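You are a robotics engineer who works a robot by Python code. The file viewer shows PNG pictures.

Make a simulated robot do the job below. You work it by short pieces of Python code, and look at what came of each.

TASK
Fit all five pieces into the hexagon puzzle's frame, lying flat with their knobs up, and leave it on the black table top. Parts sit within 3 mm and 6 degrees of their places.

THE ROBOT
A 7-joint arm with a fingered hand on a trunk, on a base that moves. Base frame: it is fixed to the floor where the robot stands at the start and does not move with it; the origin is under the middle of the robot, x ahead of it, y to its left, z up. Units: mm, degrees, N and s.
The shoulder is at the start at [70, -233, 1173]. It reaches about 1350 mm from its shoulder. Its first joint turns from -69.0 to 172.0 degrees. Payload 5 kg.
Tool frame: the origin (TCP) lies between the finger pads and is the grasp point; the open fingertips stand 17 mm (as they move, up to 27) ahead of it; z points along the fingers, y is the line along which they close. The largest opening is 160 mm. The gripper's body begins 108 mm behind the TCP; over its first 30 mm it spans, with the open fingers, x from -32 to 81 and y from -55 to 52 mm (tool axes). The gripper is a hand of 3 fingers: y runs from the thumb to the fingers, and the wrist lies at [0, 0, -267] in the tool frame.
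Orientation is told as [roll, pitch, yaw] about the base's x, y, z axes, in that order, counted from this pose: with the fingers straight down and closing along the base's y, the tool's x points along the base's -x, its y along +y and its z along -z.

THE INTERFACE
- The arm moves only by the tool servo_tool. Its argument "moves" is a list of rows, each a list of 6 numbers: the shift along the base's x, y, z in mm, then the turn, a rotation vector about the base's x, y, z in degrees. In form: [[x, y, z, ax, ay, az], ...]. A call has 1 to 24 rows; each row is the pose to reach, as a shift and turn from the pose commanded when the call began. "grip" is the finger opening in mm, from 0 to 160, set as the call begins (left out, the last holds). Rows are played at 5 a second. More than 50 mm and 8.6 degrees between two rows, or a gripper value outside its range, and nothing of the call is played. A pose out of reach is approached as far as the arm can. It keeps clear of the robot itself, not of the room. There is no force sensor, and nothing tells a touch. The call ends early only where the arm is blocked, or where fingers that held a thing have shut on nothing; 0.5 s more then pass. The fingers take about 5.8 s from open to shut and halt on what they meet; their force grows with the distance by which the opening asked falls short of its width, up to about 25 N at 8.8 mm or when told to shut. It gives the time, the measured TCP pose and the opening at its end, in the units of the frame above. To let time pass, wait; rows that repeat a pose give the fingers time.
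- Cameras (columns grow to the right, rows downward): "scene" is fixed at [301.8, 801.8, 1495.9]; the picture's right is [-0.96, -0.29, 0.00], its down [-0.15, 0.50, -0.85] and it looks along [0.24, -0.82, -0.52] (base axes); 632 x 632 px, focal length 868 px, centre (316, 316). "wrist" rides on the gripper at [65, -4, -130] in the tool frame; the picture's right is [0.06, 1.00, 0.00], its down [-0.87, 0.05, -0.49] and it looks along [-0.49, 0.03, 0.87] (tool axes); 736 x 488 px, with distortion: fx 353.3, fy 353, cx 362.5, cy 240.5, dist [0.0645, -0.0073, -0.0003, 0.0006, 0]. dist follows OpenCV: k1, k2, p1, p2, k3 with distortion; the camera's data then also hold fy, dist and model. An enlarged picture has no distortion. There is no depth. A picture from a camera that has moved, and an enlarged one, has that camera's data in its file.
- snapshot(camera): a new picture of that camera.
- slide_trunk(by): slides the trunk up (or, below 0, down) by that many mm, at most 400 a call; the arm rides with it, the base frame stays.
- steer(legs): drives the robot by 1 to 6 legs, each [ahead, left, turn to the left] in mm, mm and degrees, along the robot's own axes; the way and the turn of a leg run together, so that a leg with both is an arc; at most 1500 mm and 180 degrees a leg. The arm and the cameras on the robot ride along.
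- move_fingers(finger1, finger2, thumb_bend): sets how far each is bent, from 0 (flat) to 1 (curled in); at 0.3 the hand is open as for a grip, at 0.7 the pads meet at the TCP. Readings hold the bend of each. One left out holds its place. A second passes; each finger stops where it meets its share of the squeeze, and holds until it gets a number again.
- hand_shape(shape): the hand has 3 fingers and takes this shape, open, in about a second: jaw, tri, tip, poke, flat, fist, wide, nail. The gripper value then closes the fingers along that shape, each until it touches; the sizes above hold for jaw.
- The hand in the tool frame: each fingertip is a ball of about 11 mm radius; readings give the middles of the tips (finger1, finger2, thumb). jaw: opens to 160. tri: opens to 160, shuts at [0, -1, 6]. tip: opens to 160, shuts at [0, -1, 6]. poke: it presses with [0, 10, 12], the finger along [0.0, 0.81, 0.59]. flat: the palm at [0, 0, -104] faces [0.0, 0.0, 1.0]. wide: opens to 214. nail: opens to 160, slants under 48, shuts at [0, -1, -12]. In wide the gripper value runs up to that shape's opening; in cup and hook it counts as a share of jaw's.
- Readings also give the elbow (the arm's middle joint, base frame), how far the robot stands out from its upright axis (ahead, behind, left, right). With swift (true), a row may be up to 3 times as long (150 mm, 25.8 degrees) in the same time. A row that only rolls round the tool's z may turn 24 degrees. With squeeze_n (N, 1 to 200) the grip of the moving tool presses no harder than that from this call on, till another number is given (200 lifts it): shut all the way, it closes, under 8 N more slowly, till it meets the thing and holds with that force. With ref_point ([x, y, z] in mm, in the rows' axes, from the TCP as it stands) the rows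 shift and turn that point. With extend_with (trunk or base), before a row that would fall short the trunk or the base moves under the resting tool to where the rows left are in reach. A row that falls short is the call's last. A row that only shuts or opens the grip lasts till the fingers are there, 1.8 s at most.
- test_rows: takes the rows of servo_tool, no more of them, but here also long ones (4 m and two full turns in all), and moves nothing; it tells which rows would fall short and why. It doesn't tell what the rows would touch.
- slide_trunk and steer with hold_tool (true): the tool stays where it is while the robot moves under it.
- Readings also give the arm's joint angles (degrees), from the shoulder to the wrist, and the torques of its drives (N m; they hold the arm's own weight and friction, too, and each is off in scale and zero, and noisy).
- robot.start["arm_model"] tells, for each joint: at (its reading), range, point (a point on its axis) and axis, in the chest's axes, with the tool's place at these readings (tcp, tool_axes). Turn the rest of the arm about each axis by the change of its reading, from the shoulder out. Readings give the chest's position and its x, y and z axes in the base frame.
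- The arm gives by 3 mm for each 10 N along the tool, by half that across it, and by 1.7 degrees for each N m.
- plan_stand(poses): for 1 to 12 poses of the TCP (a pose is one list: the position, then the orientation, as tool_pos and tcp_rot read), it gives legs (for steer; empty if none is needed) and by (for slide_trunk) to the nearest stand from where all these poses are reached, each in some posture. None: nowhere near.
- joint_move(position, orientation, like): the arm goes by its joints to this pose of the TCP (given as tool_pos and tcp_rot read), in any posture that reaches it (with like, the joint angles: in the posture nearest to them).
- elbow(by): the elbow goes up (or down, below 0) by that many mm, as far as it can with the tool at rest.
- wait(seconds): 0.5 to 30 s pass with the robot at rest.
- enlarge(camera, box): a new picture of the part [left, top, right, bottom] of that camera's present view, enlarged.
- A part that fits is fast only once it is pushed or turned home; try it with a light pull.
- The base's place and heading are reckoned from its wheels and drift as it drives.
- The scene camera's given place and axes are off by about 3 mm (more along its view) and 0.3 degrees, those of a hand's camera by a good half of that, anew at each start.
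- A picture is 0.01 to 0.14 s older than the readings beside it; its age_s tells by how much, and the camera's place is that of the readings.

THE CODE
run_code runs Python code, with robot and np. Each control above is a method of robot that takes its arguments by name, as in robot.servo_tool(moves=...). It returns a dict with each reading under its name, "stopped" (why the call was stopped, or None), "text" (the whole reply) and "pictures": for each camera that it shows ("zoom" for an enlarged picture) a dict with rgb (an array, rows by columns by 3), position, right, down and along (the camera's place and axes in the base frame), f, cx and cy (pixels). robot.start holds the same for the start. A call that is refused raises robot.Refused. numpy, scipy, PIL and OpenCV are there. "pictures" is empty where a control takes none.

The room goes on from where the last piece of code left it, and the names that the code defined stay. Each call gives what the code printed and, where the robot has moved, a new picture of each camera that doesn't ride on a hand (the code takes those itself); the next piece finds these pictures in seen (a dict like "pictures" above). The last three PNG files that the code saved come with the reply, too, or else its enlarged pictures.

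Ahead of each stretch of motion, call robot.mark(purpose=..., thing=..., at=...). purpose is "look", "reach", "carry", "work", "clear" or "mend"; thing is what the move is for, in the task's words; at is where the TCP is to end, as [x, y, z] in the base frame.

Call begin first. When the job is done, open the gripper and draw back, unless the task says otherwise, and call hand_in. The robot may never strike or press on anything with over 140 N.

Request:
begin()

```text
The code runs in /workdir/runs/start0.
time: 0.0
tool_pos: [688.0, 89.3, 1117.4]
tcp_rot: [0.0, 0.1, 0.0]
finger_gap: 159.7
shape: jaw
bend: [0.3, 0.3, 0.3]
fingertips: [[14.8, 91.0, 7.2], [-14.7, 90.5, 6.8], [0.2, -91.7, 5.9]]
joint angles: [124.7, 12.3, -99.8, 97.5, -83.7, 33.1, 84.1]
joint torques: [36.76, 6.91, 13.09, -8.81, 0.63, -0.13, -0.55]
elbow: [532.0, -313.8, 1485.0]
trunk travel left (down, up): [-563.0, 377.0]
robot x, y, heading: [-2.9, -2.0, -0.2]
stands out: [744.0, 280.0, 280.0, 393.0]
chest position: [4.4, -1.6, 1172.3]
chest axes: [[1.0, 0.0, -0.0045], [0.0, 1.0, 0.0019], [0.0045, -0.0019, 1.0]]
at 0 s; pictures: scene
```

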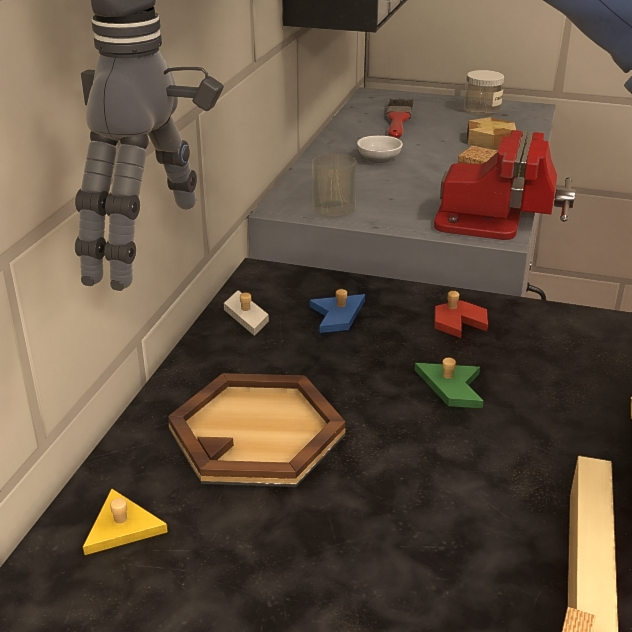

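```python
from PIL import Image
import json
print({k:(v if k!='pictures' else None) for k,v in robot.start.items()})
s=robot.snapshot(camera='wrist')
w0=s['pictures']['wrist']
print({k:v for k,v in w0.items() if k!='rgb'})
Image.fromarray(w0['rgb']).save('w0.png')
z=robot.enlarge(camera='scene',box=[150,330,360,540]); zf=z['pictures']['zoom']
print({k:v for k,v in zf.items() if k!='rgb'}, zf['rgb'].shape)
Image.fromarray(zf['rgb']).save('zf.png')
z=robot.enlarge(camera='scene',box=[210,200,510,500]); zp=z['pictures']['zoom']
Image.fromarray(zp['rgb']).save('zp.png')
```

```text
{'stopped': None, 'text': 'time: 0.0\ntool_pos: [688.0, 89.3, 1117.4]\ntcp_rot: [0.0, 0.1, 0.0]\nfinger_gap: 159.7\nshape: jaw\nbend: [0.3, 0.3, 0.3]\nfingertips: [[14.8, 91.0, 7.2], [-14.7, 90.5, 6.8], [0.2, -91.7, 5.9]]\njoint angles: [124.7, 12.3, -99.8, 97.5, -83.7, 33.1, 84.1]\njoint torques: [36.76, 6.91, 13.09, -8.81, 0.63, -0.13, -0.55]\nelbow: [532.0, -313.8, 1485.0]\ntrunk travel left (down, up): [-563.0, 377.0]\nrobot x, y, heading: [-2.9, -2.0, -0.2]\nstands out: [744.0, 280.0, 280.0, 393.0]\nchest position: [4.4, -1.6, 1172.3]\nchest axes: [[1.0, 0.0, -0.0045], [0.0, 1.0, 0.0019], [0.0045, -0.0019, 1.0]]', 'time': 0.0, 'tool_pos': [688.0, 89.3, 1117.4], 'tcp_rot': [0.0, 0.1, 0.0], 'finger_gap': 159.7, 'shape': 'jaw', 'bend': [0.3, 0.3, 0.3], 'fingertips': [[14.8, 91.0, 7.2], [-14.7, 90.5, 6.8], [0.2, -91.7, 5.9]], 'joint angles': [124.7, 12.3, -99.8, 97.5, -83.7, 33.1, 84.1], 'joint torques': [36.76, 6.91, 13.09, -8.81, 0.63, -0.13, -0.55], 'elbow': [532.0, -313.8, 1485.0], 'trunk travel left (down, up)': [-563.0, 377.0], 'robot x, y, heading': [-2.9, -2.0, -0.2], 'stands out': [744.0, 280.0, 280.0, 393.0], 'chest position': [4.4, -1.6, 1172.3], 'chest axes': [[1.0, 0.0, -0.0045], [0.0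, 1.0, 0.0019], [0.0045, -0.0019, 1.0]], 'pictures': None, 'arm_model': {'at': [124.72, 12.29, -99.76, 97.53, -83.7, 33.12, 84.14], 'range': [[-66.0, 170.0], [-23.0, 147.0], [-147.0, 147.0], [2.0, 144.0], [-84.0, 84.0], [-115.0, 115.0], [-172.0, 172.0]], 'point': [[64.7, -143.1, 1.1], [64.7, -231.0, 1.3], [199.5, -266.7, 95.7], [524.4, -313.7, 315.3], [624.3, 99.9, 296.5], [676.1, 94.4, 218.0], [676.5, 94.2, 163.0]], 'axis': [[0.0, -1.0, 0.0019], [0.5734, -0.0015, -0.8193], [0.8005, -0.2118, 0.5606], [-0.5355, 0.1672, 0.8278], [0.8289, -0.0839, 0.5531], [0.1022, 0.9948, -0.0022], [0.0077, -0.0031, -1.0]], 'slides': [False, False, False, False, False, False, False], 'tcp': [678.2, 93.6, -48.7], 'tool_axes': [[-1.0, 0.0, -0.0077], [0.0, 1.0, -0.0031], [0.0077, -0.0031, -1.0]]}}
{'position': array([ 621.6,   84.9, 1246.9]), 'right': array([-0.0624,  0.9981,  0.0019]), 'down': array([0.8693, 0.0534, 0.4915]), 'along': array([ 0.4904,  0.0322, -0.871 ]), 'f': 353.3, 'cx': 362.5, 'cy': 240.5, 'fy': 353.0, 'dist': array([ 0.0645, -0.0073, -0.0003,  0.0006,  0.    ]), 'model': 'radial', 'age_s': 0.084}
{'position': array([ 301.8,  801.8, 1495.9]), 'right': array([-0.9582, -0.286 ,  0.    ]), 'down': array([-0.1498,  0.5019, -0.8518]), 'along': array([ 0.2436, -0.8163, -0.5238]), 'f': 2612.9, 'cx': 499.6, 'cy': -42.1, 'age_s': 0.077} (632, 632, 3)
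at 0 s; pictures: w0.png, zf.png, zp.png
```

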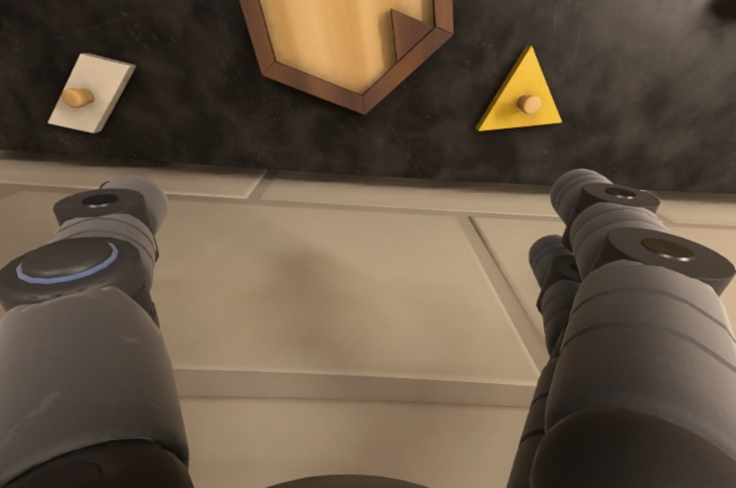

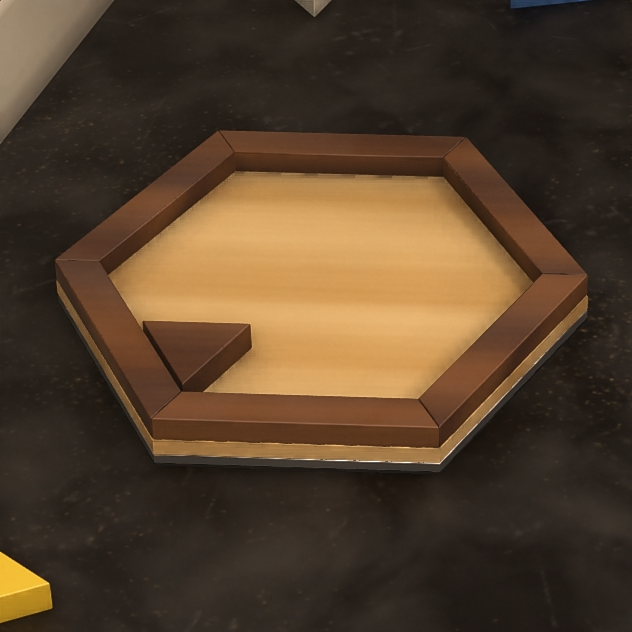

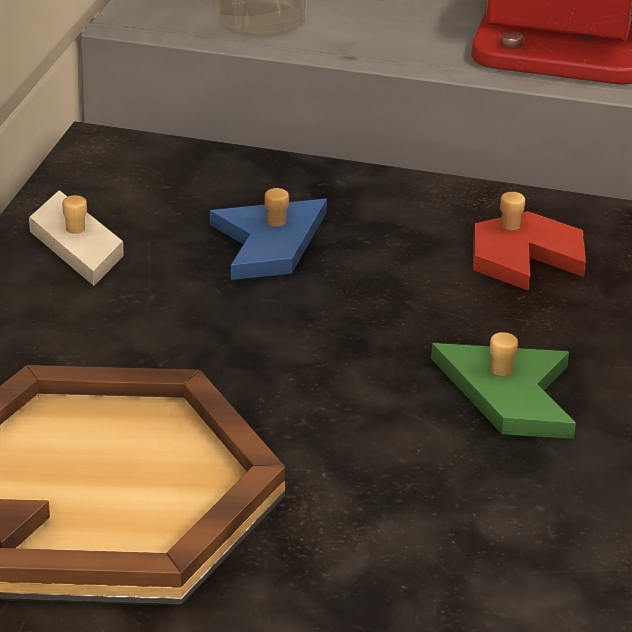

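```python
import cv2
def zoom(cam,box,name=None):
    z=robot.enlarge(camera=cam,box=[int(b) for b in box])['pictures']['zoom']
    if name: Image.fromarray(z['rgb']).save(name)
    return z
Z={}
cs={'white':(246,312),'blue':(338,310),'red':(461,313),'green':(449,383),'yellow':(124,521)}
for k,(u,v) in cs.items():
    Z[k]=zoom('scene',[u-53,v-53,u+53,v+53])
Image.fromarray(np.hstack([Z['white']['rgb'],Z['blue']['rgb']])).save('a.png')
Image.fromarray(np.hstack([Z['red']['rgb'],Z['green']['rgb']])).save('b.png')
Image.fromarray(Z['yellow']['rgb']).save('c.png')
```

```text
at 0 s; pictures: a.png, b.png, c.png
```

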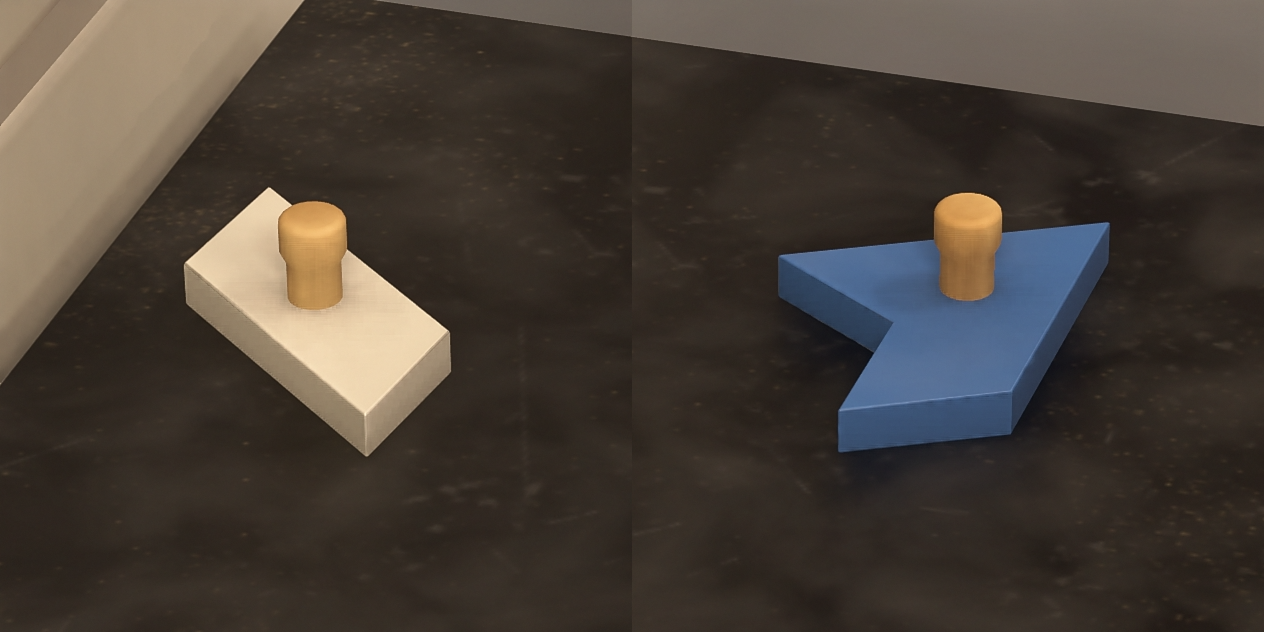

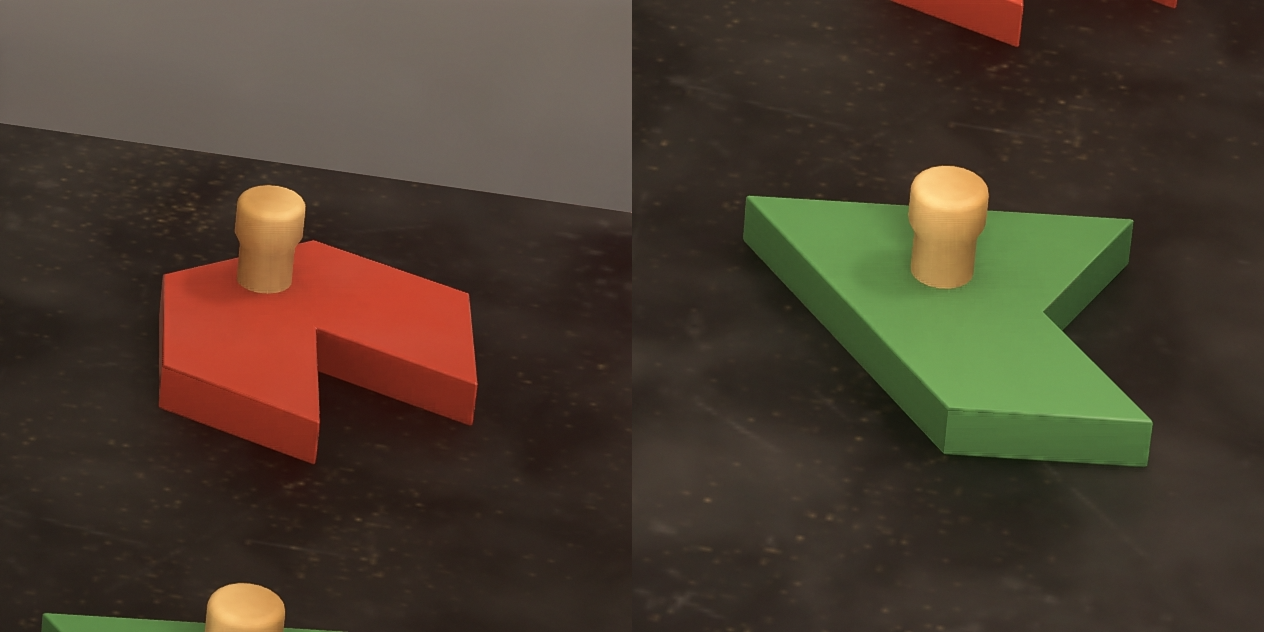

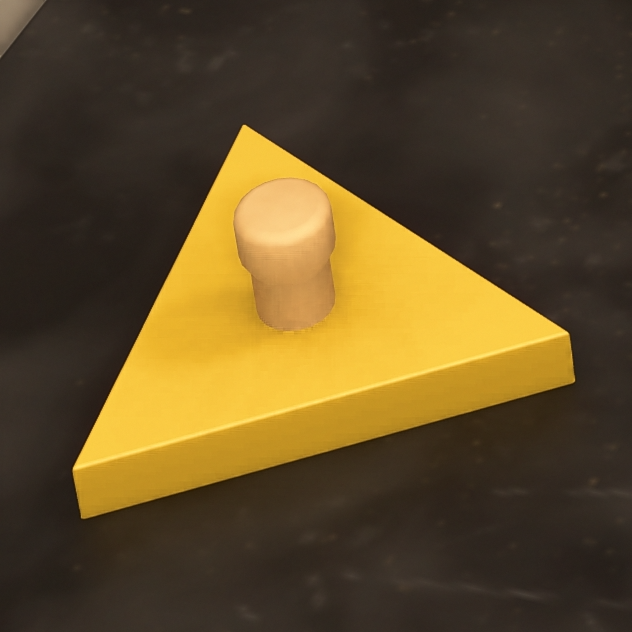

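```python
W={}
W['white']=zoom('wrist',[20,35,180,145],'a.png')
W['frame']=zoom('wrist',[230,0,470,160],'b.png')
W['yellow']=zoom('wrist',[440,35,600,145],'c.png')
for k in W: print({a:b for a,b in W[k].items() if a!='rgb'},W[k]['rgb'].shape)
```

```text
{'position': array([ 621.6,   84.9, 1246.9]), 'right': array([-0.0624,  0.9981,  0.0019]), 'down': array([0.8693, 0.0534, 0.4915]), 'along': array([ 0.4904,  0.0322, -0.871 ]), 'f': 1589.6, 'cx': 1498.1, 'cy': 894.8, 'age_s': 0.084} (486, 736, 3)
{'position': array([ 621.6,   84.9, 1246.9]), 'right': array([-0.0624,  0.9981,  0.0019]), 'down': array([0.8693, 0.0534, 0.4915]), 'along': array([ 0.4904,  0.0322, -0.871 ]), 'f': 1094.7, 'cx': 405.9, 'cy': 729.4, 'age_s': 0.084} (486, 736, 3)
{'position': array([ 621.6,   84.9, 1246.9]), 'right': array([-0.0624,  0.9981,  0.0019]), 'down': array([0.8693, 0.0534, 0.4915]), 'along': array([ 0.4904,  0.0322, -0.871 ]), 'f': 1587.2, 'cx': -319.4, 'cy': 902.5, 'age_s': 0.084} (486, 736, 3)
at 0 s; pictures: a.png, b.png, c.png
```

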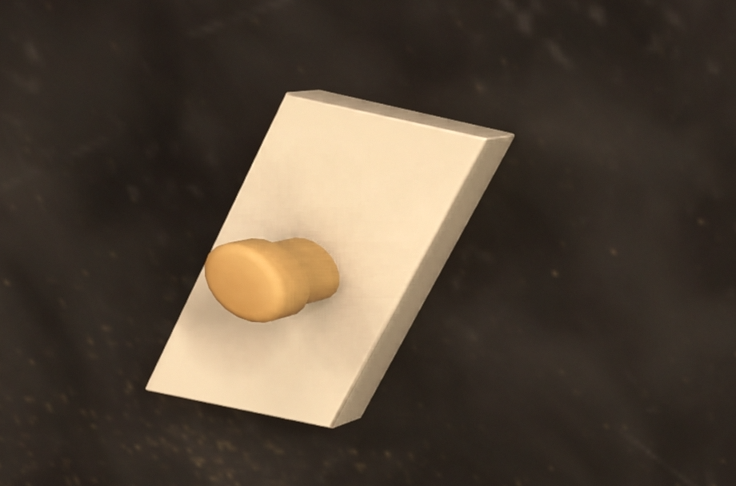

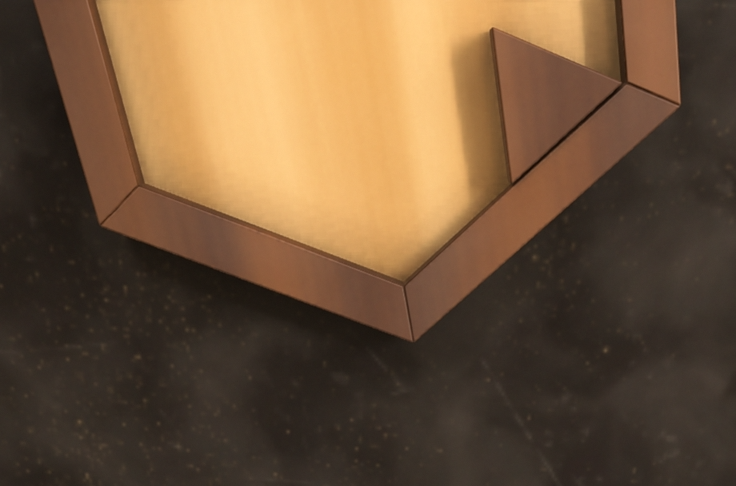

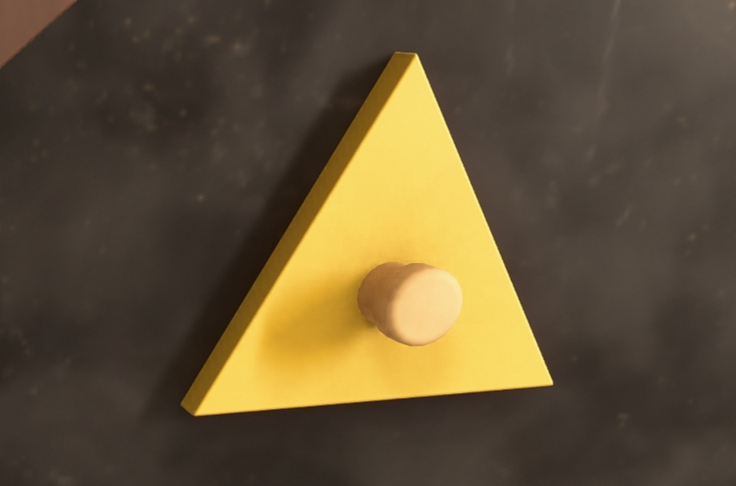

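```python
np.set_printoptions(precision=2,suppress=True,linewidth=150)
def ray(c,uv):
    u,v=uv
    if 'dist' in c:
        K=np.array([[c['f'],0,c['cx']],[0,c['fy'],c['cy']],[0,0,1]])
        x,y=cv2.undistortPoints(np.array([[[u,v]]],float),K,np.array(c['dist']))[0,0]
    else:
        x,y=(u-c['cx'])/c['f'],(v-c['cy'])/c['f']
    d=np.array(c['along'])+x*np.array(c['right'])+y*np.array(c['down'])
    return np.array(c['position'],float),d/np.linalg.norm(d)
def tri(*obs):
    A=np.zeros((3,3));b=np.zeros(3);R=[ray(c,uv) for c,uv in obs]
    for o,d in R:
        M=np.eye(3)-np.outer(d,d);A+=M;b+=M@o
    p=np.linalg.solve(A,b)
    return p,[round(float(np.linalg.norm(np.cross(p-o,d))),2) for o,d in R]
def onz(c,uv,z):
    o,d=ray(c,uv);return o+d*(z-o[2])/d[2]
def proj(c,P):
    P=np.atleast_2d(P)-np.array(c['position'])
    M=np.linalg.inv(np.array([c['right'],c['down'],c['along']]).T)
    q=P@M.T
    x,y=q[:,0]/q[:,2],q[:,1]/q[:,2]
    if 'dist' in c:
        k1,k2,p1,p2,k3=c['dist'];r2=x*x+y*y;s=1+k1*r2+k2*r2**2+k3*r2**3
        x,y=x*s+2*p1*x*y+p2*(r2+2*x*x),y*s+p1*(r2+2*y*y)+2*p2*x*y
        return np.stack([c['cx']+c['f']*x,c['cy']+c['fy']*y],1)
    return np.stack([c['cx']+c['f']*x,c['cy']+c['f']*y],1)
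for a,b in [((244,125),(197,415)),((569,333),(415,54)),((73,469),(553,384)),((282,208),(427,304))]:
    print('Y',tri((Z['yellow'],a),(W['yellow'],b)))
for a,b in [((269,187),(146,389)),((184,264),(331,427)),((365,414),(486,139)),((449,331),(287,93)),((367,457),(514,134)),((312,218),(240,280))]:
    print('W',tri((Z['white'],a),(W['white'],b)))
for a,b in [((219,131),(101,224)),((55,262),(414,342)),((153,421),(680,104)),((235,153),(140,184)),((102,261),(406,286)),((181,393),(626,83)),((250,324),(492,28)),((143,322),(513,182))]:
    print('F',tri((zf,a),(W['frame'],b)))
```

```text
Y (array([698.74, 212.42, 866.26]), [1.5, 1.5])
Y (array([622.29, 241.97, 866.6 ]), [1.91, 1.91])
Y (array([686.49, 293.34, 866.89]), [1.49, 1.49])
Y (array([668.68, 249.24, 888.5 ]), [1.94, 1.94])
W (array([ 724.47, -225.98,  860.96]), [3.28, 3.28])
W (array([ 730.99, -185.9 ,  860.32]), [3.17, 3.17])
W (array([ 664.84, -131.48,  863.19]), [3.17, 3.17])
W (array([ 658.42, -171.45,  863.42]), [3.36, 3.36])
W (array([ 664.75, -131.58,  851.47]), [3.27, 3.27])
W (array([ 694.26, -179.18,  883.53]), [3.62, 3.62])
F (array([660.17,  -5.79, 873.95]), [2.68, 2.68])
F (array([688.59,  93.  , 873.62]), [1.96, 1.96])
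F (array([616.43, 166.97, 875.19]), [2.05, 2.05])
F (array([648.16,   6.95, 874.2 ]), [2.62, 2.62])
F (array([671.08,  89.18, 875.3 ]), [1.56, 1.56])
F (array([612.4 , 150.31, 875.28]), [2.35, 2.35])
F (array([601.59, 109.77, 877.58]), [2.49, 2.49])
F (array([640.08, 119.94, 877.16]), [2.23, 2.23])
at 0 s; pictures: none, as the robot has not moved
```

```python
px={'yellow':[(244,125),(569,333),(73,469)],
'white':[(269,187),(449,331),(365,414),(184,264)],
'blue':[(779-632,256),(1109-632,223),(1012-632,391),(839-632,410),(893-632,322)],
'red':[(163,275),(313,240),(469,293),(477,383),(316,328),(319,422),(164,366)],
'green':[(747-632,196),(1133-632,219),(1044-632,312),(1152-632,421),(948-632,408)]}
kb={'yellow':(295,301),'white':(314,291),'blue':(967-632,283),'red':(265,276),'green':(942-632,268)}
P0={}
for k in px:
    P=np.array([onz(Z[k],p,865)[:2] for p in px[k]]);P0[k]=P
    d=np.roll(P,-1,0)-P
    print(k,P.round(1).tolist(),'\n len',np.linalg.norm(d,axis=1),'ang',np.degrees(np.arctan2(d[:,1],d[:,0])),'knob',onz(Z[k],kb[k],865))
fi=[(235,153),(445,158),(541,273),(420,399),(181,393),(102,261)]
fo=[(219,131),(466,137),(587,275),(440,428),(153,421),(55,262)]
for f in (fi,fo,[(143,322),(250,324),(184,388)]):
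    P=np.array([onz(zf,p,875)[:2] for p in f]);d=np.roll(P,-1,0)-P
    print(P.round(1).tolist(),P.mean(0),'\n len',np.linalg.norm(d,axis=1),'ang',np.degrees(np.arctan2(d[:,1],d[:,0])))
```

```text
yellow [[701.2, 211.3], [625.0, 241.0], [689.3, 291.9]] 
 len [81.74 81.97 81.43] ang [158.7   38.36 -81.61] knob [672.46 247.42 865.  ]
white [[724.4, -217.3], [659.9, -166.2], [666.3, -126.6], [730.6, -177.0]] 
 len [82.23 40.11 81.7  40.73] ang [141.6   80.89 -38.11 -98.75] knob [ 696.47 -174.16  865.  ]
blue [[616.4, -220.9], [544.4, -258.8], [547.3, -177.8], [583.1, -158.5], [581.9, -199.3]] 
 len [81.46 81.11 40.63 40.82 40.72] ang [-152.23   87.93   28.25  -91.69  -31.91] knob [ 569.91 -221.55  865.  ]
red [[441.2, -255.2], [409.6, -281.7], [370.7, -267.6], [363.9, -228.0], [402.9, -241.6], [396.1, -201.1], [433.9, -214.8]] 
 len [41.24 41.37 40.18 41.24 41.03 40.2  41.03] ang [-140.07  160.18   99.69  -19.15   99.46  -19.97  -79.74] knob [ 417.97 -261.65  865.  ]
green [[441.2, -108.3], [361.0, -123.3], [374.2, -84.3], [348.0, -53.3], [388.0, -45.9]] 
 len [81.63 41.15 40.57 40.64 82.01] ang [-169.41   71.25  130.23   10.52  -49.5 ] knob [396.98 -93.83 865.  ]
[[650.0, 9.2], [567.6, -11.8], [510.3, 48.3], [532.0, 129.5], [614.7, 150.9], [672.8, 89.2]] [591.24  69.2 ] 
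 len [85.08 83.1  84.04 85.46 84.69 83.2 ] ang [-165.69  133.62   75.02   14.47  -46.72 -105.88]
[[662.0, -3.3], [563.8, -28.2], [493.2, 44.5], [520.5, 142.0], [618.5, 167.4], [689.7, 94.9]] [591.29  69.56] 
 len [101.29 101.28 101.24 101.2  101.68 102.02] ang [-165.77  134.16   74.36   14.56  -45.51 -105.79]
[[643.4, 118.2], [605.1, 108.0], [614.7, 148.1]] [621.08 124.77] 
 len [39.68 41.2  41.36] ang [-165.04   76.42  -46.12]
at 0 s; pictures: none, as the robot has not moved
```

```python
from matplotlib.path import Path
```

```text
Traceback (most recent call last):
  File "code6", line 2, in <module>
    from matplotlib.path import Path
ModuleNotFoundError: No module named 'matplotlib'
at 0 s; pictures: none, as the robot has not moved
```

```python
def R2(a):
    a=np.radians(a);return np.array([[np.cos(a),-np.sin(a)],[np.sin(a),np.cos(a)]])
def wrap(a): return (a+180)%360-180
U=42.0
LAT={};POSE={};KN={}
for k,P in P0.items():
    d=np.roll(P,-1,0)-P;L=np.round(np.linalg.norm(d,axis=1)/41);A=np.degrees(np.arctan2(d[:,1],d[:,0]))
    n=np.round((A-A[0])/60);th=A[0]+np.average(wrap(A-A[0]-60*n),weights=L)
    V=np.vstack([[0,0],np.cumsum([l*R2(60*i)[:,0] for l,i in zip(L,n)],0)]);assert np.allclose(V[-1],0,atol=1e-6);V=V[:-1]
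    t=(P-U*V@R2(th).T).mean(0)
    LAT[k]=V;POSE[k]=(t,th);KN[k]=R2(-th)@(onz(Z[k],kb[k],865)[:2]-t)/U
    print(k,V.round(2).tolist(),t,th,'knob lattice',KN[k])
FC=np.array([591.3,69.4]);FA=14.3
hexv=np.array([2*R2(60*i)[:,0] for i in range(6)])
def inside(V,p): return cv2.pointPolygonTest(np.array(V*100,np.float32),(float(p[0]*100),float(p[1]*100)),False)>0
e1=np.array([1,0]);e2=R2(60)[:,0]
cells=[i*e1+j*e2+s*(e1+e2)/3 for i in range(-3,3) for j in range(-3,3) for s in (1,2)]
cells=[c for c in cells if inside(hexv,c)];print(len(cells))
fx=R2(-FA)@(np.array([621.08,124.77])-FC)/U;fi_=int(np.argmin([np.linalg.norm(c-fx) for c in cells]));print(fx,cells[fi_])
opts={}
for k,V in LAT.items():
    n={'yellow':4,'white':4}.get(k,5);o=[]
    for r in range(6):
        for i in range(-3,4):
            for j in range(-3,4):
                t=i*e1+j*e2;Q=V@R2(60*r).T+t
                s=frozenset(m for m,c in enumerate(cells) if inside(Q,c))
                if len(s)==n and fi_ not in s:o.append((s,r,t))
    opts[k]=o
sols=[]
def rec(ks,used,cur):
    if not ks: sols.append(dict(cur));return
    for o in opts[ks[0]]:
        if not(o[0]&used): rec(ks[1:],used|o[0],cur+[(ks[0],o)])
rec(list(LAT),frozenset(),[])
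uniq={}
for s in sols: uniq.setdefault(tuple(s[k][0] for k in LAT),[]).append(s)
print(len(sols),len(uniq))
col={'yellow':(250,200,40),'white':(230,220,200),'blue':(60,100,200),'red':(210,50,40),'green':(80,160,70)}
ims=[]
for key,ss in uniq.items():
    im=np.zeros((400,400,3),np.uint8)
    f=lambda Q:np.int32(np.stack([200-2*Q[:,1],200-2*Q[:,0]],1))
    for k in LAT:
        _,r,t=ss[0][k];Q=U*(LAT[k]@R2(60*r).T+t)@R2(FA).T
        cv2.fillPoly(im,[f(Q)],col[k]);kn=U*R2(FA)@(R2(60*r)@KN[k]+t);cv2.circle(im,tuple(int(a) for a in f(kn[None])[0]),14,(0,0,0),2)
        print(k,sorted({(s[k][1],round(float(wrap(FA+60*s[k][1]-POSE[k][1])),1)) for s in ss}),kn+FC)
    ims.append(im);print()
Image.fromarray(np.hstack(ims)).save('a.png')
```

```text
yellow [[0.0, 0.0], [2.0, 0.0], [1.0, -1.73]] [702.  210.1] 158.48629831128946 knob lattice [ 0.98 -0.57]
white [[0.0, 0.0], [2.0, 0.0], [2.5, -0.87], [0.5, -0.87]] [ 725.05 -218.66] 141.52160640705503 knob lattice [ 1.19 -0.41]
blue [[0.0, 0.0], [2.0, 0.0], [1.0, -1.73], [-0.0, -1.73], [0.5, -0.87]] [ 617.65 -221.37] -151.99601749806794 knob lattice [ 1.01 -0.53]
red [[0.0, 0.0], [1.0, 0.0], [1.5, -0.87], [1.0, -1.73], [0.5, -0.87], [-0.0, -1.73], [-0.5, -0.87]] [ 442.09 -255.75] -139.94197970693108 knob lattice [ 0.53 -0.26]
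green [[0.0, 0.0], [2.0, 0.0], [1.5, -0.87], [2.0, -1.73], [1.0, -1.73]] [ 442.84 -108.71] -169.40293435834673 knob lattice [ 1.01 -0.55]
24
[1.01 1.1 ] [1.   1.15]
6 1
yellow [(0, -144.2), (2, -24.2), (4, 95.8)] [555.69  35.67]
white [(1, -67.2), (4, 112.8)] [539.87  92.24]
blue [(3, -13.7)] [585.58  90.9 ]
red [(4, 34.2)] [656.08  71.7 ]
green [(1, -116.3)] [602.23  23.06]
at 0 s; pictures: a.png
```

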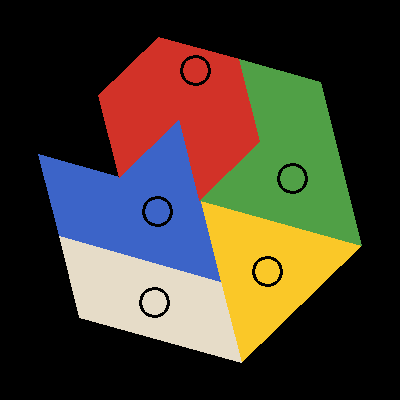

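```python
S0=robot.start['pictures']['scene']
for p in [(246,258),(0,566),(632,311),(580,480),(612,480)]: print('table',p,onz(S0,p,853))
for p in [(0,149),(368,177),(736,194)]: print('wrist edge',onz(w0,p,853))
def onx(c,uv,x):
    o,d=ray(c,uv);return o+d*(x-o[0])/d[0]
print('box',onx(S0,(283,26),780),onx(S0,(283,26),800))
for x in (600,640,680): print(onx(S0,(377,31),x))
zoom('scene',[40,0,340,300],'a.png');zoom('scene',[260,0,632,372],'b.png');zoom('scene',[332,332,632,632],'c.png')
```

```text
table (246, 258) [ 757.39 -336.64  853.  ]
table (0, 566) [760.91 327.25 853.  ]
table (632, 311) [ 172.58 -342.13  853.  ]
table (580, 480) [230.38  42.7  853.  ]
table (612, 480) [197.22  32.8  853.  ]
wrist edge [ 755.63 -292.17  853.  ]
wrist edge [758.52 100.55 853.  ]
wrist edge [757.23 517.45 853.  ]
box [ 780.   -608.03 1149.23] [ 800.   -666.99 1134.73]
[ 600.   -522.41 1172.92]
[ 640.   -700.03 1129.6 ]
[ 680.   -877.66 1086.28]
at 0 s; pictures: a.png, b.png, c.png
```

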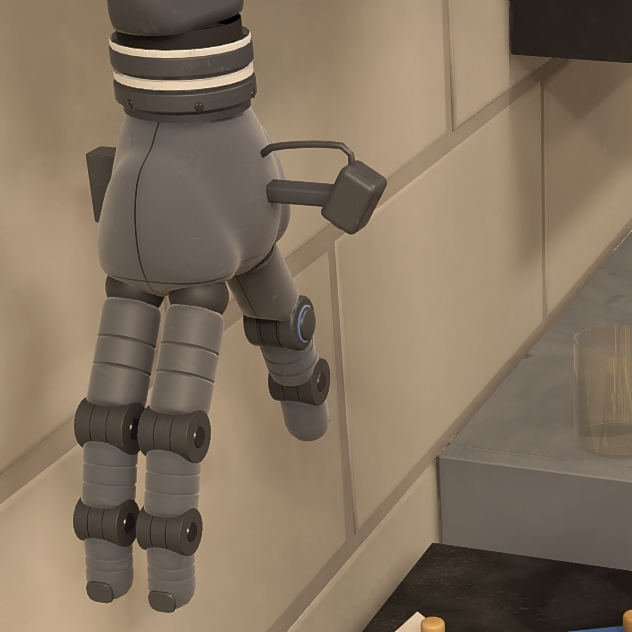

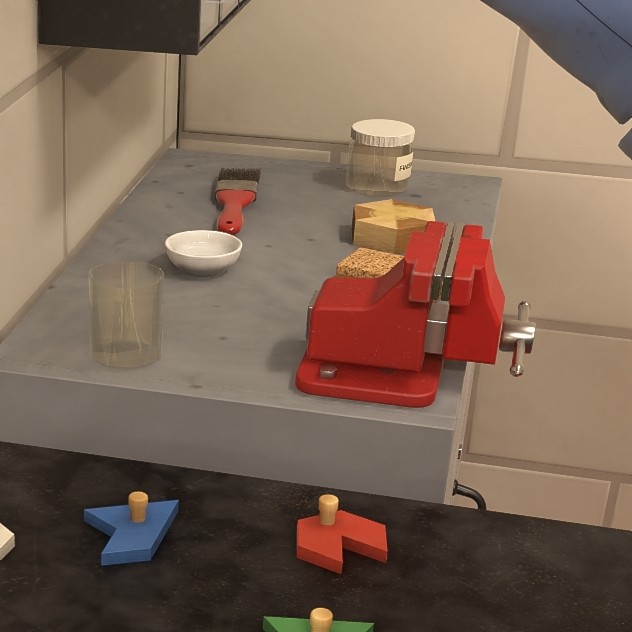

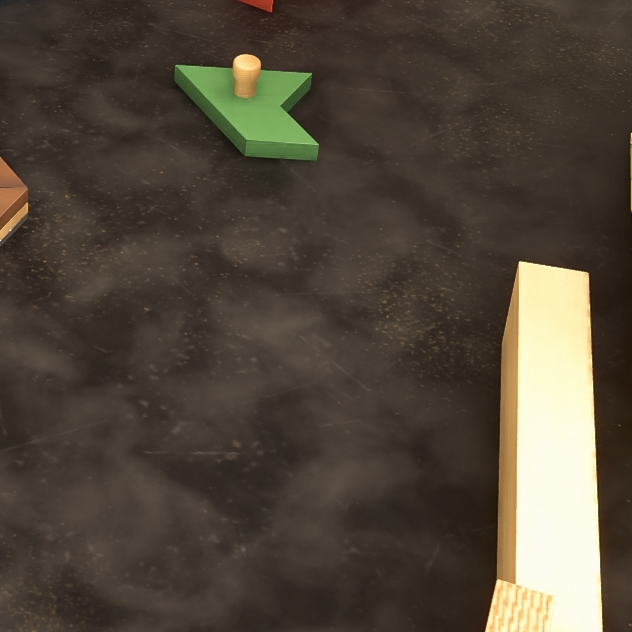

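```python
from scipy.spatial.transform import Rotation as Rot
from scipy.optimize import least_squares
from scipy.ndimage import map_coordinates, gaussian_filter, gaussian_filter1d
R0=np.diag([-1.,1,-1])
def Rtool(rpy): return Rot.from_euler('xyz',rpy,degrees=True).as_matrix()@R0
def inset(V,c):
    d=np.roll(V,-1,0)-V;d=d/np.linalg.norm(d,axis=1)[:,None]
    s=np.sign(np.sum(V[:,0]*np.roll(V[:,1],-1)-V[:,1]*np.roll(V[:,0],-1)))
    n=s*np.stack([-d[:,1],d[:,0]],1);m=np.roll(n,1,0)
    return V+c*(n+m)/(1+(n*m).sum(1))[:,None]
# parameters; piece origin = nominal knob
K0={k:KN[k].copy() for k in KN}
PAR={'sc':np.zeros(6),'wc':np.zeros(6),'zt':np.array([853.]),'h':np.array([12.]),'u':np.array([42.]),'c':np.array([.65]),
     'frame':np.array([591.3,69.4,14.3]),'fh':np.array([22.]),'ff':np.array([10.]),'fi':np.array([84.4]),'fo':np.array([101.4]),'th':np.array([22.])}
for k in LAT:
    t,th=POSE[k];PAR[k]=np.r_[t+U*R2(th)@K0[k],th]
def cam(view,P):
    c=view['c'];d=P['wc' if view['cam']=='wrist' else 'sc']
    M=np.array([c['right'],c['down'],c['along']]).T
    pos=np.array(c['position'])+M@d[:3];M=M@Rot.from_rotvec(d[3:],degrees=True).as_matrix()
    if view.get('pose') in P:
        e=P[view['pose']];pos=pos+e[:3];M=Rot.from_rotvec(e[3:],degrees=True).as_matrix()@M
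    o=dict(c);o.update(position=pos,right=M[:,0],down=M[:,1],along=M[:,2]);return o
TRI=np.array([e1+e2,2*e2,e1+e2-e1+0*e2]) 
TRI=np.array([p for p in [i*e1+j*e2 for i in range(-2,3) for j in range(-2,3)] if np.linalg.norm(p-cells[fi_])<.6])
def T3(name,P):
    q=P[name]
    if len(q)==3:
        z=P['zt'][0]+P['h'][0]+(P['ff'][0] if '@in' in name else 0)
        return Rot.from_euler('z',q[2],degrees=True).as_matrix(),np.array([q[0],q[1],z])
    return (Rot.from_rotvec([q[4],q[5],0],degrees=True)*Rot.from_euler('z',q[2],degrees=True)).as_matrix(),np.array([q[0],q[1],q[3]])
def poly(name,part,P):
    k=name.split('@')[0]
    if k=='frame':
        q=P[name];zt=P['zt'][0]
        V,z={'out':(hexv/2*P['fo'][0],P['fh'][0]),'in':(hexv/2*P['fi'][0],P['fh'][0]),'floor':(hexv/2*P['fi'][0],P['ff'][0]),
             'tri':(inset(TRI*P['u'][0],P['c'][0]),P['th'][0]),'trib':(inset(TRI*P['u'][0],P['c'][0]),P['ff'][0])}[part]
        return np.c_[V@R2(q[2]).T+q[:2],np.full(len(V),zt+z)]
    V=inset((LAT[k]-K0[k])*P['u'][0],P['c'][0]);R,t=T3(name,P)
    return np.c_[V,np.full(len(V),0 if part=='top' else -P['h'][0])]@R.T+t
def outn(V):
    d=np.roll(V[:,:2],-1,0)-V[:,:2];d=d/np.linalg.norm(d,axis=1)[:,None]
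    s=np.sign(np.sum(V[:,0]*np.roll(V[:,1],-1)-V[:,1]*np.roll(V[:,0],-1)))
    return -s*np.stack([-d[:,1],d[:,0]],1)
def overlay(view,P,names=None,pts=True):
    im=view['c']['rgb'].copy();c=cam(view,P)
    for n in names or view['objs']:
        for part in (('out','in','tri') if n.startswith('frame') else ('top',)):
            V=poly(n,part,P);Q=np.vstack([np.linspace(a,b,8) for a,b in zip(V,np.roll(V,-1,0))])
            cv2.polylines(im,[np.int32(np.round(proj(c,Q)*16))],True,(0,255,255),1,cv2.LINE_AA,4)
    if pts:
        for e in view.get('E',[]):
            for p in e['uv']: cv2.circle(im,(int(round(p[0])),int(round(p[1]))),1,(255,0,255),-1)
    return im
def extract(view,P,rng=2.0,thr=3.0):
    c=cam(view,P);im=gaussian_filter(view['c']['rgb'].astype(float),(1,1,0));H,Wd=im.shape[:2];o=c['position'];E=[]
    pcs=[n for n in view['objs'] if not n.startswith('frame')]
    def occl(X):
        bad=np.zeros(len(X),bool);D=o-X
        for n in pcs:
            R,t=T3(n,P)
            for dz in (0.5,6,12,18,24):
                s=(t[2]+dz-X[:,2])/D[:,2];Y=X+D*s[:,None];bad|=(s>0)&(np.linalg.norm(Y[:,:2]-t[:2],axis=1)<11)
        pr=[(poly(n,'top',P),P['h'][0],None) for n in pcs]
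        for n in view['objs']:
            if n.startswith('frame'): pr+=[(poly(n,'tri',P),12,None),(poly(n,'out',P),12,poly(n,'in',P))]
        for V,h,hole in pr:
            for f in (0,.25,.5,.75,1):
                z=V[:,2].mean()-f*h;ok=z>X[:,2]+2.5
                if not ok.any(): continue
                Y=X+D*((z-X[:,2])/D[:,2])[:,None]
                for i in np.where(ok&~bad)[0]:
                    pt=(float(Y[i,0]),float(Y[i,1]))
                    if cv2.pointPolygonTest(np.float32(V[:,:2]),pt,True)>(-1.5 if z>X[i,2]+14 else 0) and (hole is None or cv2.pointPolygonTest(np.float32(hole[:,:2]),pt,True)<0): bad[i]=True
        for (p,r) in view.get('balls',[]):
            Dn=D/np.linalg.norm(D,axis=1)[:,None];bad|=np.linalg.norm(np.cross(p-X,Dn),axis=1)<r
        return bad
    for n in view['objs']:
        for part in (('out','in','floor','tri','trib') if n.startswith('frame') else ('top','bot')):
            V=poly(n,part,P);N=outn(V)*(-1 if part in('in','floor') else 1)
            for i in range(len(V)):
                if (n,part,i) in view.get('skip',()) or (n,part) in view.get('skip',()): continue
                a,b=V[i],V[(i+1)%len(V)];m=(a+b)/2
                face=N[i]@(o-m)[:2]/(o-m)[2]   # tan of view angle on the side face
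                if part in('bot','floor','trib') and face<0.2: continue
                if part in('top','out','in','tri') and -0.01<face<0.2: continue
                L=np.linalg.norm(b-a);X=a+np.outer(np.arange(3,L-3,1.5)/L,b-a);X=X[~occl(X)]
                if len(X)<4: continue
                uv=proj(c,X);t=proj(c,X+(b-a)/L)-uv;t/=np.linalg.norm(t,axis=1)[:,None];nn=np.stack([-t[:,1],t[:,0]],1)
                sc=c['f']/((m-o)@c['along']);r=rng
                if face>0: r=min(rng,0.5*12*face/np.hypot(1,face))
                r=max(3,r*sc);s=np.arange(-r,r+.01,.25)
                ok=(uv[:,0]>r+3)&(uv[:,0]<Wd-r-3)&(uv[:,1]>r+3)&(uv[:,1]<H-r-3)
                if ok.sum()<4: continue
                uv,t,nn=uv[ok],t[ok],nn[ok];prof=0
                for dt in (-2,-1,0,1,2):
                    Q=uv[:,None]+s[None,:,None]*nn[:,None]+dt*t[:,None]
                    prof=prof+np.stack([map_coordinates(im[...,ch],[Q[...,1],Q[...,0]],order=1,mode='nearest') for ch in range(3)],-1)/5
                g=np.linalg.norm(gaussian_filter1d(prof,2,axis=1,order=1,mode='nearest'),axis=2)*4
                j=g.argmax(1);ok=(j>2)&(j<len(s)-3)&(g.max(1)>thr)
                if ok.sum()<4: continue
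                off=s[j][ok];x=np.arange(len(j))[ok];best=None
                for _ in range(40):
                    p,q=np.random.choice(len(x),2,replace=False);l=off[p]+(off[q]-off[p])*(x-x[p])/(x[q]-x[p]);inl=np.abs(off-l)<0.7
                    if best is None or inl.sum()>best.sum(): best=inl
                if best.sum()<max(4,0.4*len(j)): continue
                E.append(dict(n=n,part=part,i=i,uv=(uv+s[j][:,None]*nn)[ok][best],face=face))
    view['E']=E
    for e in E:
        c0=view['c']
        if 'dist' in c0: e['xy']=cv2.undistortPoints(e['uv'][:,None].astype(float),np.array([[c0['f'],0,c0['cx']],[0,c0['fy'],c0['cy']],[0,0,1]]),np.array(c0['dist']))[:,0]
        else: e['xy']=(e['uv']-[c0['cx'],c0['cy']])/c0['f']
def eres(view,P):
    c=cam(view,P);o=c['position'];M=np.array([c['right'],c['down'],c['along']]);out=[];cache={}
    for e in view['E']:
        key=(e['n'],e['part'])
        if key not in cache: cache[key]=poly(*key,P)
        V=cache[key];a,b=V[e['i']],V[(e['i']+1)%len(V)]
        D=np.c_[e['xy'],np.ones(len(e['xy']))]@M;n=np.cross(D,b-a);n/=np.linalg.norm(n,axis=1)[:,None]
        out.append(n@(a-o))
    return out
PRI={'sc':(np.zeros(6),np.array([3,3,5,.3,.3,.3])),'wc':(np.zeros(6),np.array([1.7,1.7,2.8,.17,.17,.17]))}
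def solve(views,P,free,extra=None,cov=False):
    x0=np.concatenate([P[k] for k in free]);ix=np.cumsum([0]+[len(P[k]) for k in free])
    def un(x):
        Q=dict(P);Q.update({k:x[a:b] for k,a,b in zip(free,ix,ix[1:])});return Q
    def f(x):
        Q=un(x);r=[]
        for v in views:
            for e,d in zip(v.get('E',[]),eres(v,Q) if 'E' in v else []):
                sg=0.12 if (e['face']<0 and e['part']!='floor') else 0.25
                r.append(d/sg/np.sqrt(len(d)/2))
        for k in free:
            if k in PRI: r.append((Q[k]-PRI[k][0])/PRI[k][1])
        if extra: r.append(extra(Q))
        return np.concatenate(r)
    s=least_squares(f,x0,loss='soft_l1',f_scale=1.0,x_scale='jac',max_nfev=40);P.update({k:v.copy() for k,v in un(s.x).items()})
    if cov:
        sd=np.sqrt(np.diag(np.linalg.pinv(s.jac.T@s.jac)))
        for k,a,b in zip(free,ix,ix[1:]): print(k,P[k],'+-',sd[a:b])
    return s.cost
V={}
for k in Z: V['s_'+k]=dict(c=Z[k],cam='scene',objs=[k])
V['s_frame']=dict(c=zf,cam='scene',objs=['frame'])
for k in W: V['w0_'+k]=dict(c=W[k],cam='wrist',objs=[k])
PT=[('w0_yellow','yellow','top',[(197,415),(415,54),(553,384)]),('w0_white','white','top',[(146,389),(287,93),(486,139),(331,427)])]+[('s_'+k,k,'top',px[k]) for k in px]
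PT+=[('s_frame','frame','out',[fo[i] for i in (5,4,3,2,1,0)]),('s_frame','frame','in',[fi[i] for i in (5,4,3,2,1,0)]),('w0_frame','frame','out',[(414,342),(680,104)]),('w0_frame','frame','in',[(406,286),(626,83)])]
def ex(Q): return np.concatenate([(proj(cam(V[v],Q),poly(n,p,Q)[:len(uv)])-uv).ravel()/1.5 for v,n,p,uv in PT])
print(solve([],PAR,['sc','wc','zt','u','c','frame','fh','fi','fo']+list(LAT),ex,cov=True))
PAR['th']=PAR['fh'].copy()
for it in range(2):
    for v in V.values(): extract(v,PAR,2.0 if it==0 else 1.0)
    print(solve(list(V.values()),PAR,['sc','wc','zt','h','u','c','frame','fh','ff','th','fi','fo']+list(LAT),cov=it==1))
Image.fromarray(np.hstack([overlay(V['s_frame'],PAR),overlay(V['s_red'],PAR)])).save('a.png')
Image.fromarray(np.hstack([overlay(V['w0_frame'],PAR),overlay(V['w0_white'],PAR)])).save('b.png')
```

```text
sc [ 1.11 -0.24  0.21  0.23  0.17  0.08] +- [2.44 2.36 4.78 0.09 0.13 0.13]
wc [ 0.14  0.25  0.55 -0.01  0.01  0.  ] +- [1.69 1.6  2.45 0.16 0.13 0.13]
zt [858.97] +- [3.36]
u [41.55] +- [0.38]
c [0.47] +- [0.16]
frame [587.6   67.77  14.1 ] +- [2.05 1.94 0.19]
fh [21.29] +- [0.47]
fi [84.28] +- [0.61]
fo [101.3] +- [0.69]
yellow [668.22 246.1  158.48] +- [2.12 1.89 0.22]
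white [ 691.82 -176.02  141.35] +- [2.44 3.12 0.21]
blue [ 565.75 -222.66 -152.09] +- [2.34 3.43 0.29]
red [ 413.47 -262.07 -140.27] +- [2.54 3.84 0.32]
green [ 393.    -94.02 -169.75] +- [2.39 2.93 0.28]
10.660913444354357
45.7062537112951
sc [-0.38 -2.1   0.48  0.17  0.18 -0.07] +- [2.27 2.44 4.82 0.04 0.12 0.09]
wc [ 0.3  -0.4   0.82 -0.28 -0.03 -0.07] +- [1.72 1.63 2.51 0.19 0.11 0.13]
zt [859.48] +- [3.67]
h [11.22] +- [0.12]
u [42.14] +- [0.28]
c [0.59] +- [0.06]
frame [588.94  67.46  14.05] +- [2.12 1.85 0.16]
fh [21.48] +- [0.27]
ff [12.03] +- [0.27]
th [23.74] +- [0.29]
fi [84.29] +- [0.55]
fo [101.32] +- [0.66]
yellow [669.43 245.58 158.52] +- [2.17 1.84 0.19]
white [ 693.3  -176.57  141.2 ] +- [2.63 2.99 0.19]
blue [ 567.46 -223.97 -152.  ] +- [2.49 3.24 0.21]
red [ 415.28 -264.26 -140.12] +- [2.67 3.5  0.26]
green [ 394.45  -96.07 -169.54] +- [2.48 2.61 0.21]
31.054075546171337
at 0 s; pictures: a.png, b.png
```

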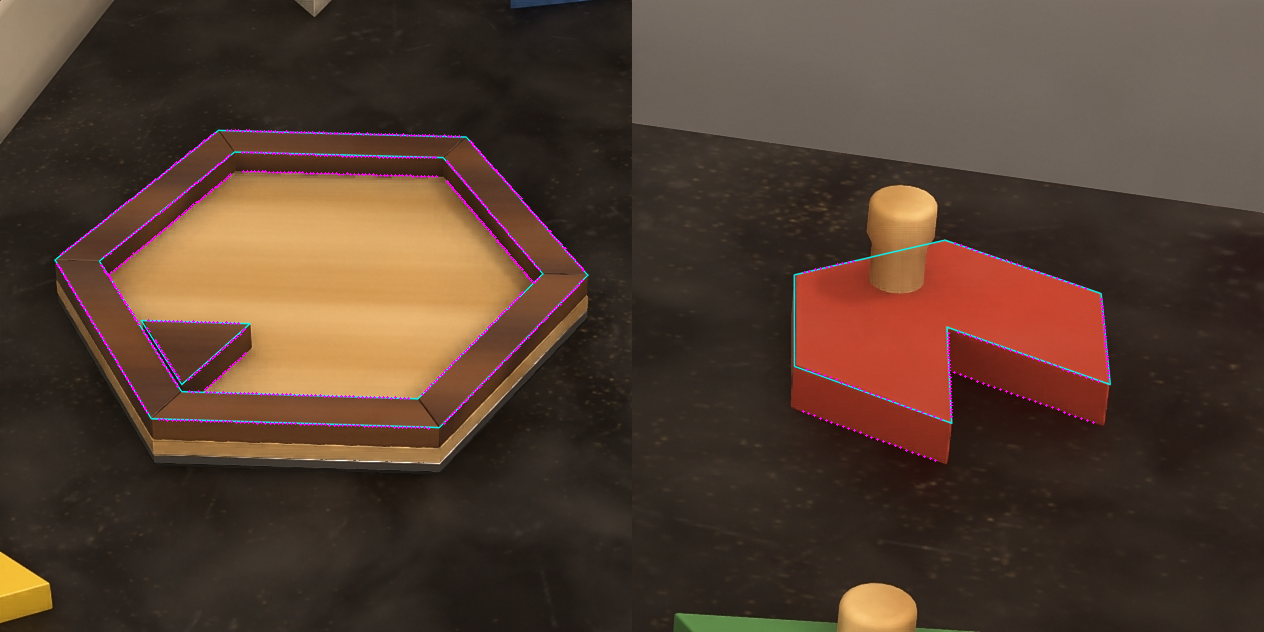

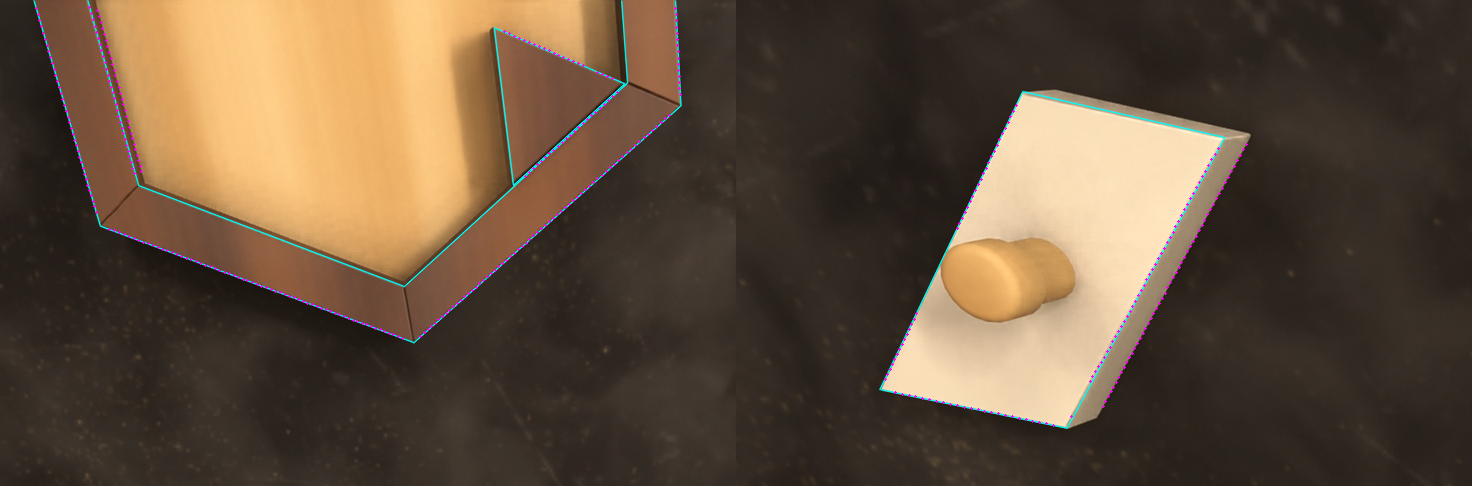

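```python
# knob size from the scene zooms: (top of silhouette v, bottom of base v, head left,right,v, neck left,right,v)
for k,(vt,vb,hl,hr,hv,nl,nr,nv) in {'white':(201,308,278.5,347,232,287,342,290),'blue':(193,299,302,370,222,308,362,282),'red':(185,292,235.5,304.5,217,238,292.5,275),'green':(166,287,277.5,355.5,203,279.5,342,267),'yellow':(178,329,236,334,230,256,335,300)}.items():
    c=cam(V['s_'+k],PAR);R,t=T3(k,PAR);sc=c['f']/((t-c['position'])@c['along'])
    rh=(hr-hl)/2/sc;rn=(nr-nl)/2/sc
    d=(t-c['position'])[:2];d/=np.linalg.norm(d)
    b=onz(c,((nl+nr)/2,vb),t[2])[:2]+rn*d
    zs=np.arange(10,35,.1);vv=[proj(c,np.r_[b+(rh-0.8)*d,t[2]+z])[0,1] for z in zs]
    print(k,'rh',round(rh,2),'rn',round(rn,2),'base off',b-t[:2],'height',zs[np.argmin(np.abs(np.array(vv)-vt))])
CMD=dict(p=np.array(robot.start['tool_pos']),R=Rot.from_euler('xyz',robot.start['tcp_rot'],degrees=True))
def Ry(y): return Rot.from_euler('z',y,degrees=True)
def row(p,R): return np.r_[np.array(p)-CMD['p'],(R*CMD['R'].inv()).as_rotvec(degrees=True)].tolist()
seq=[((415,-264,980),-20),((415,-264,892),-20),((415,-264,950),-20),((654,70,950),14),((654,70,904),14),((654,70,950),14),((394,-96,950),75),((394,-96,892),75),((600,21,950),-41),((600,21,904),-41),((567,-224,950),14),((567,-224,892),14),((583,89,950),0),((583,89,904),0),((693,-176,950),45),((693,-176,892),45),((537,90,950),-22),((537,90,904),-22),((669,245,950),12),((669,245,892),12),((553,33,904),-12)]
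print(robot.test_rows(moves=[row(p,Ry(y)) for p,y in seq])['text'])
```

```text
white rh 8.08 rn 6.49 base off [-0.48  1.35] height 21.09999999999996
blue rh 8.07 rn 6.41 base off [-0.76  0.82] height 20.99999999999996
red rh 8.17 rn 6.45 base off [-0.5   0.69] height 21.29999999999996
green rh 8.16 rn 6.54 base off [-0.4   0.34] height 21.09999999999996
yellow rh 8.23 rn 6.63 base off [0.46 0.27] height 21.19999999999996
would fall short: row 1, 2, 3, 4, 7, 8, 9 (row 1: joint 3, 4 at its end (1 is at the shoulder); short by 83.0 mm and 4.0 degrees; another posture of the arm reaches the last pose; with extend_with the robot looks for a place from which the rows are in reach)
fingertips at the last pose, as now bent (base frame): [[556.0, 125.0, 898.0], [586.0, 119.0, 898.0], [533.0, -56.0, 900.0]]
at 0 s; pictures: scene
```

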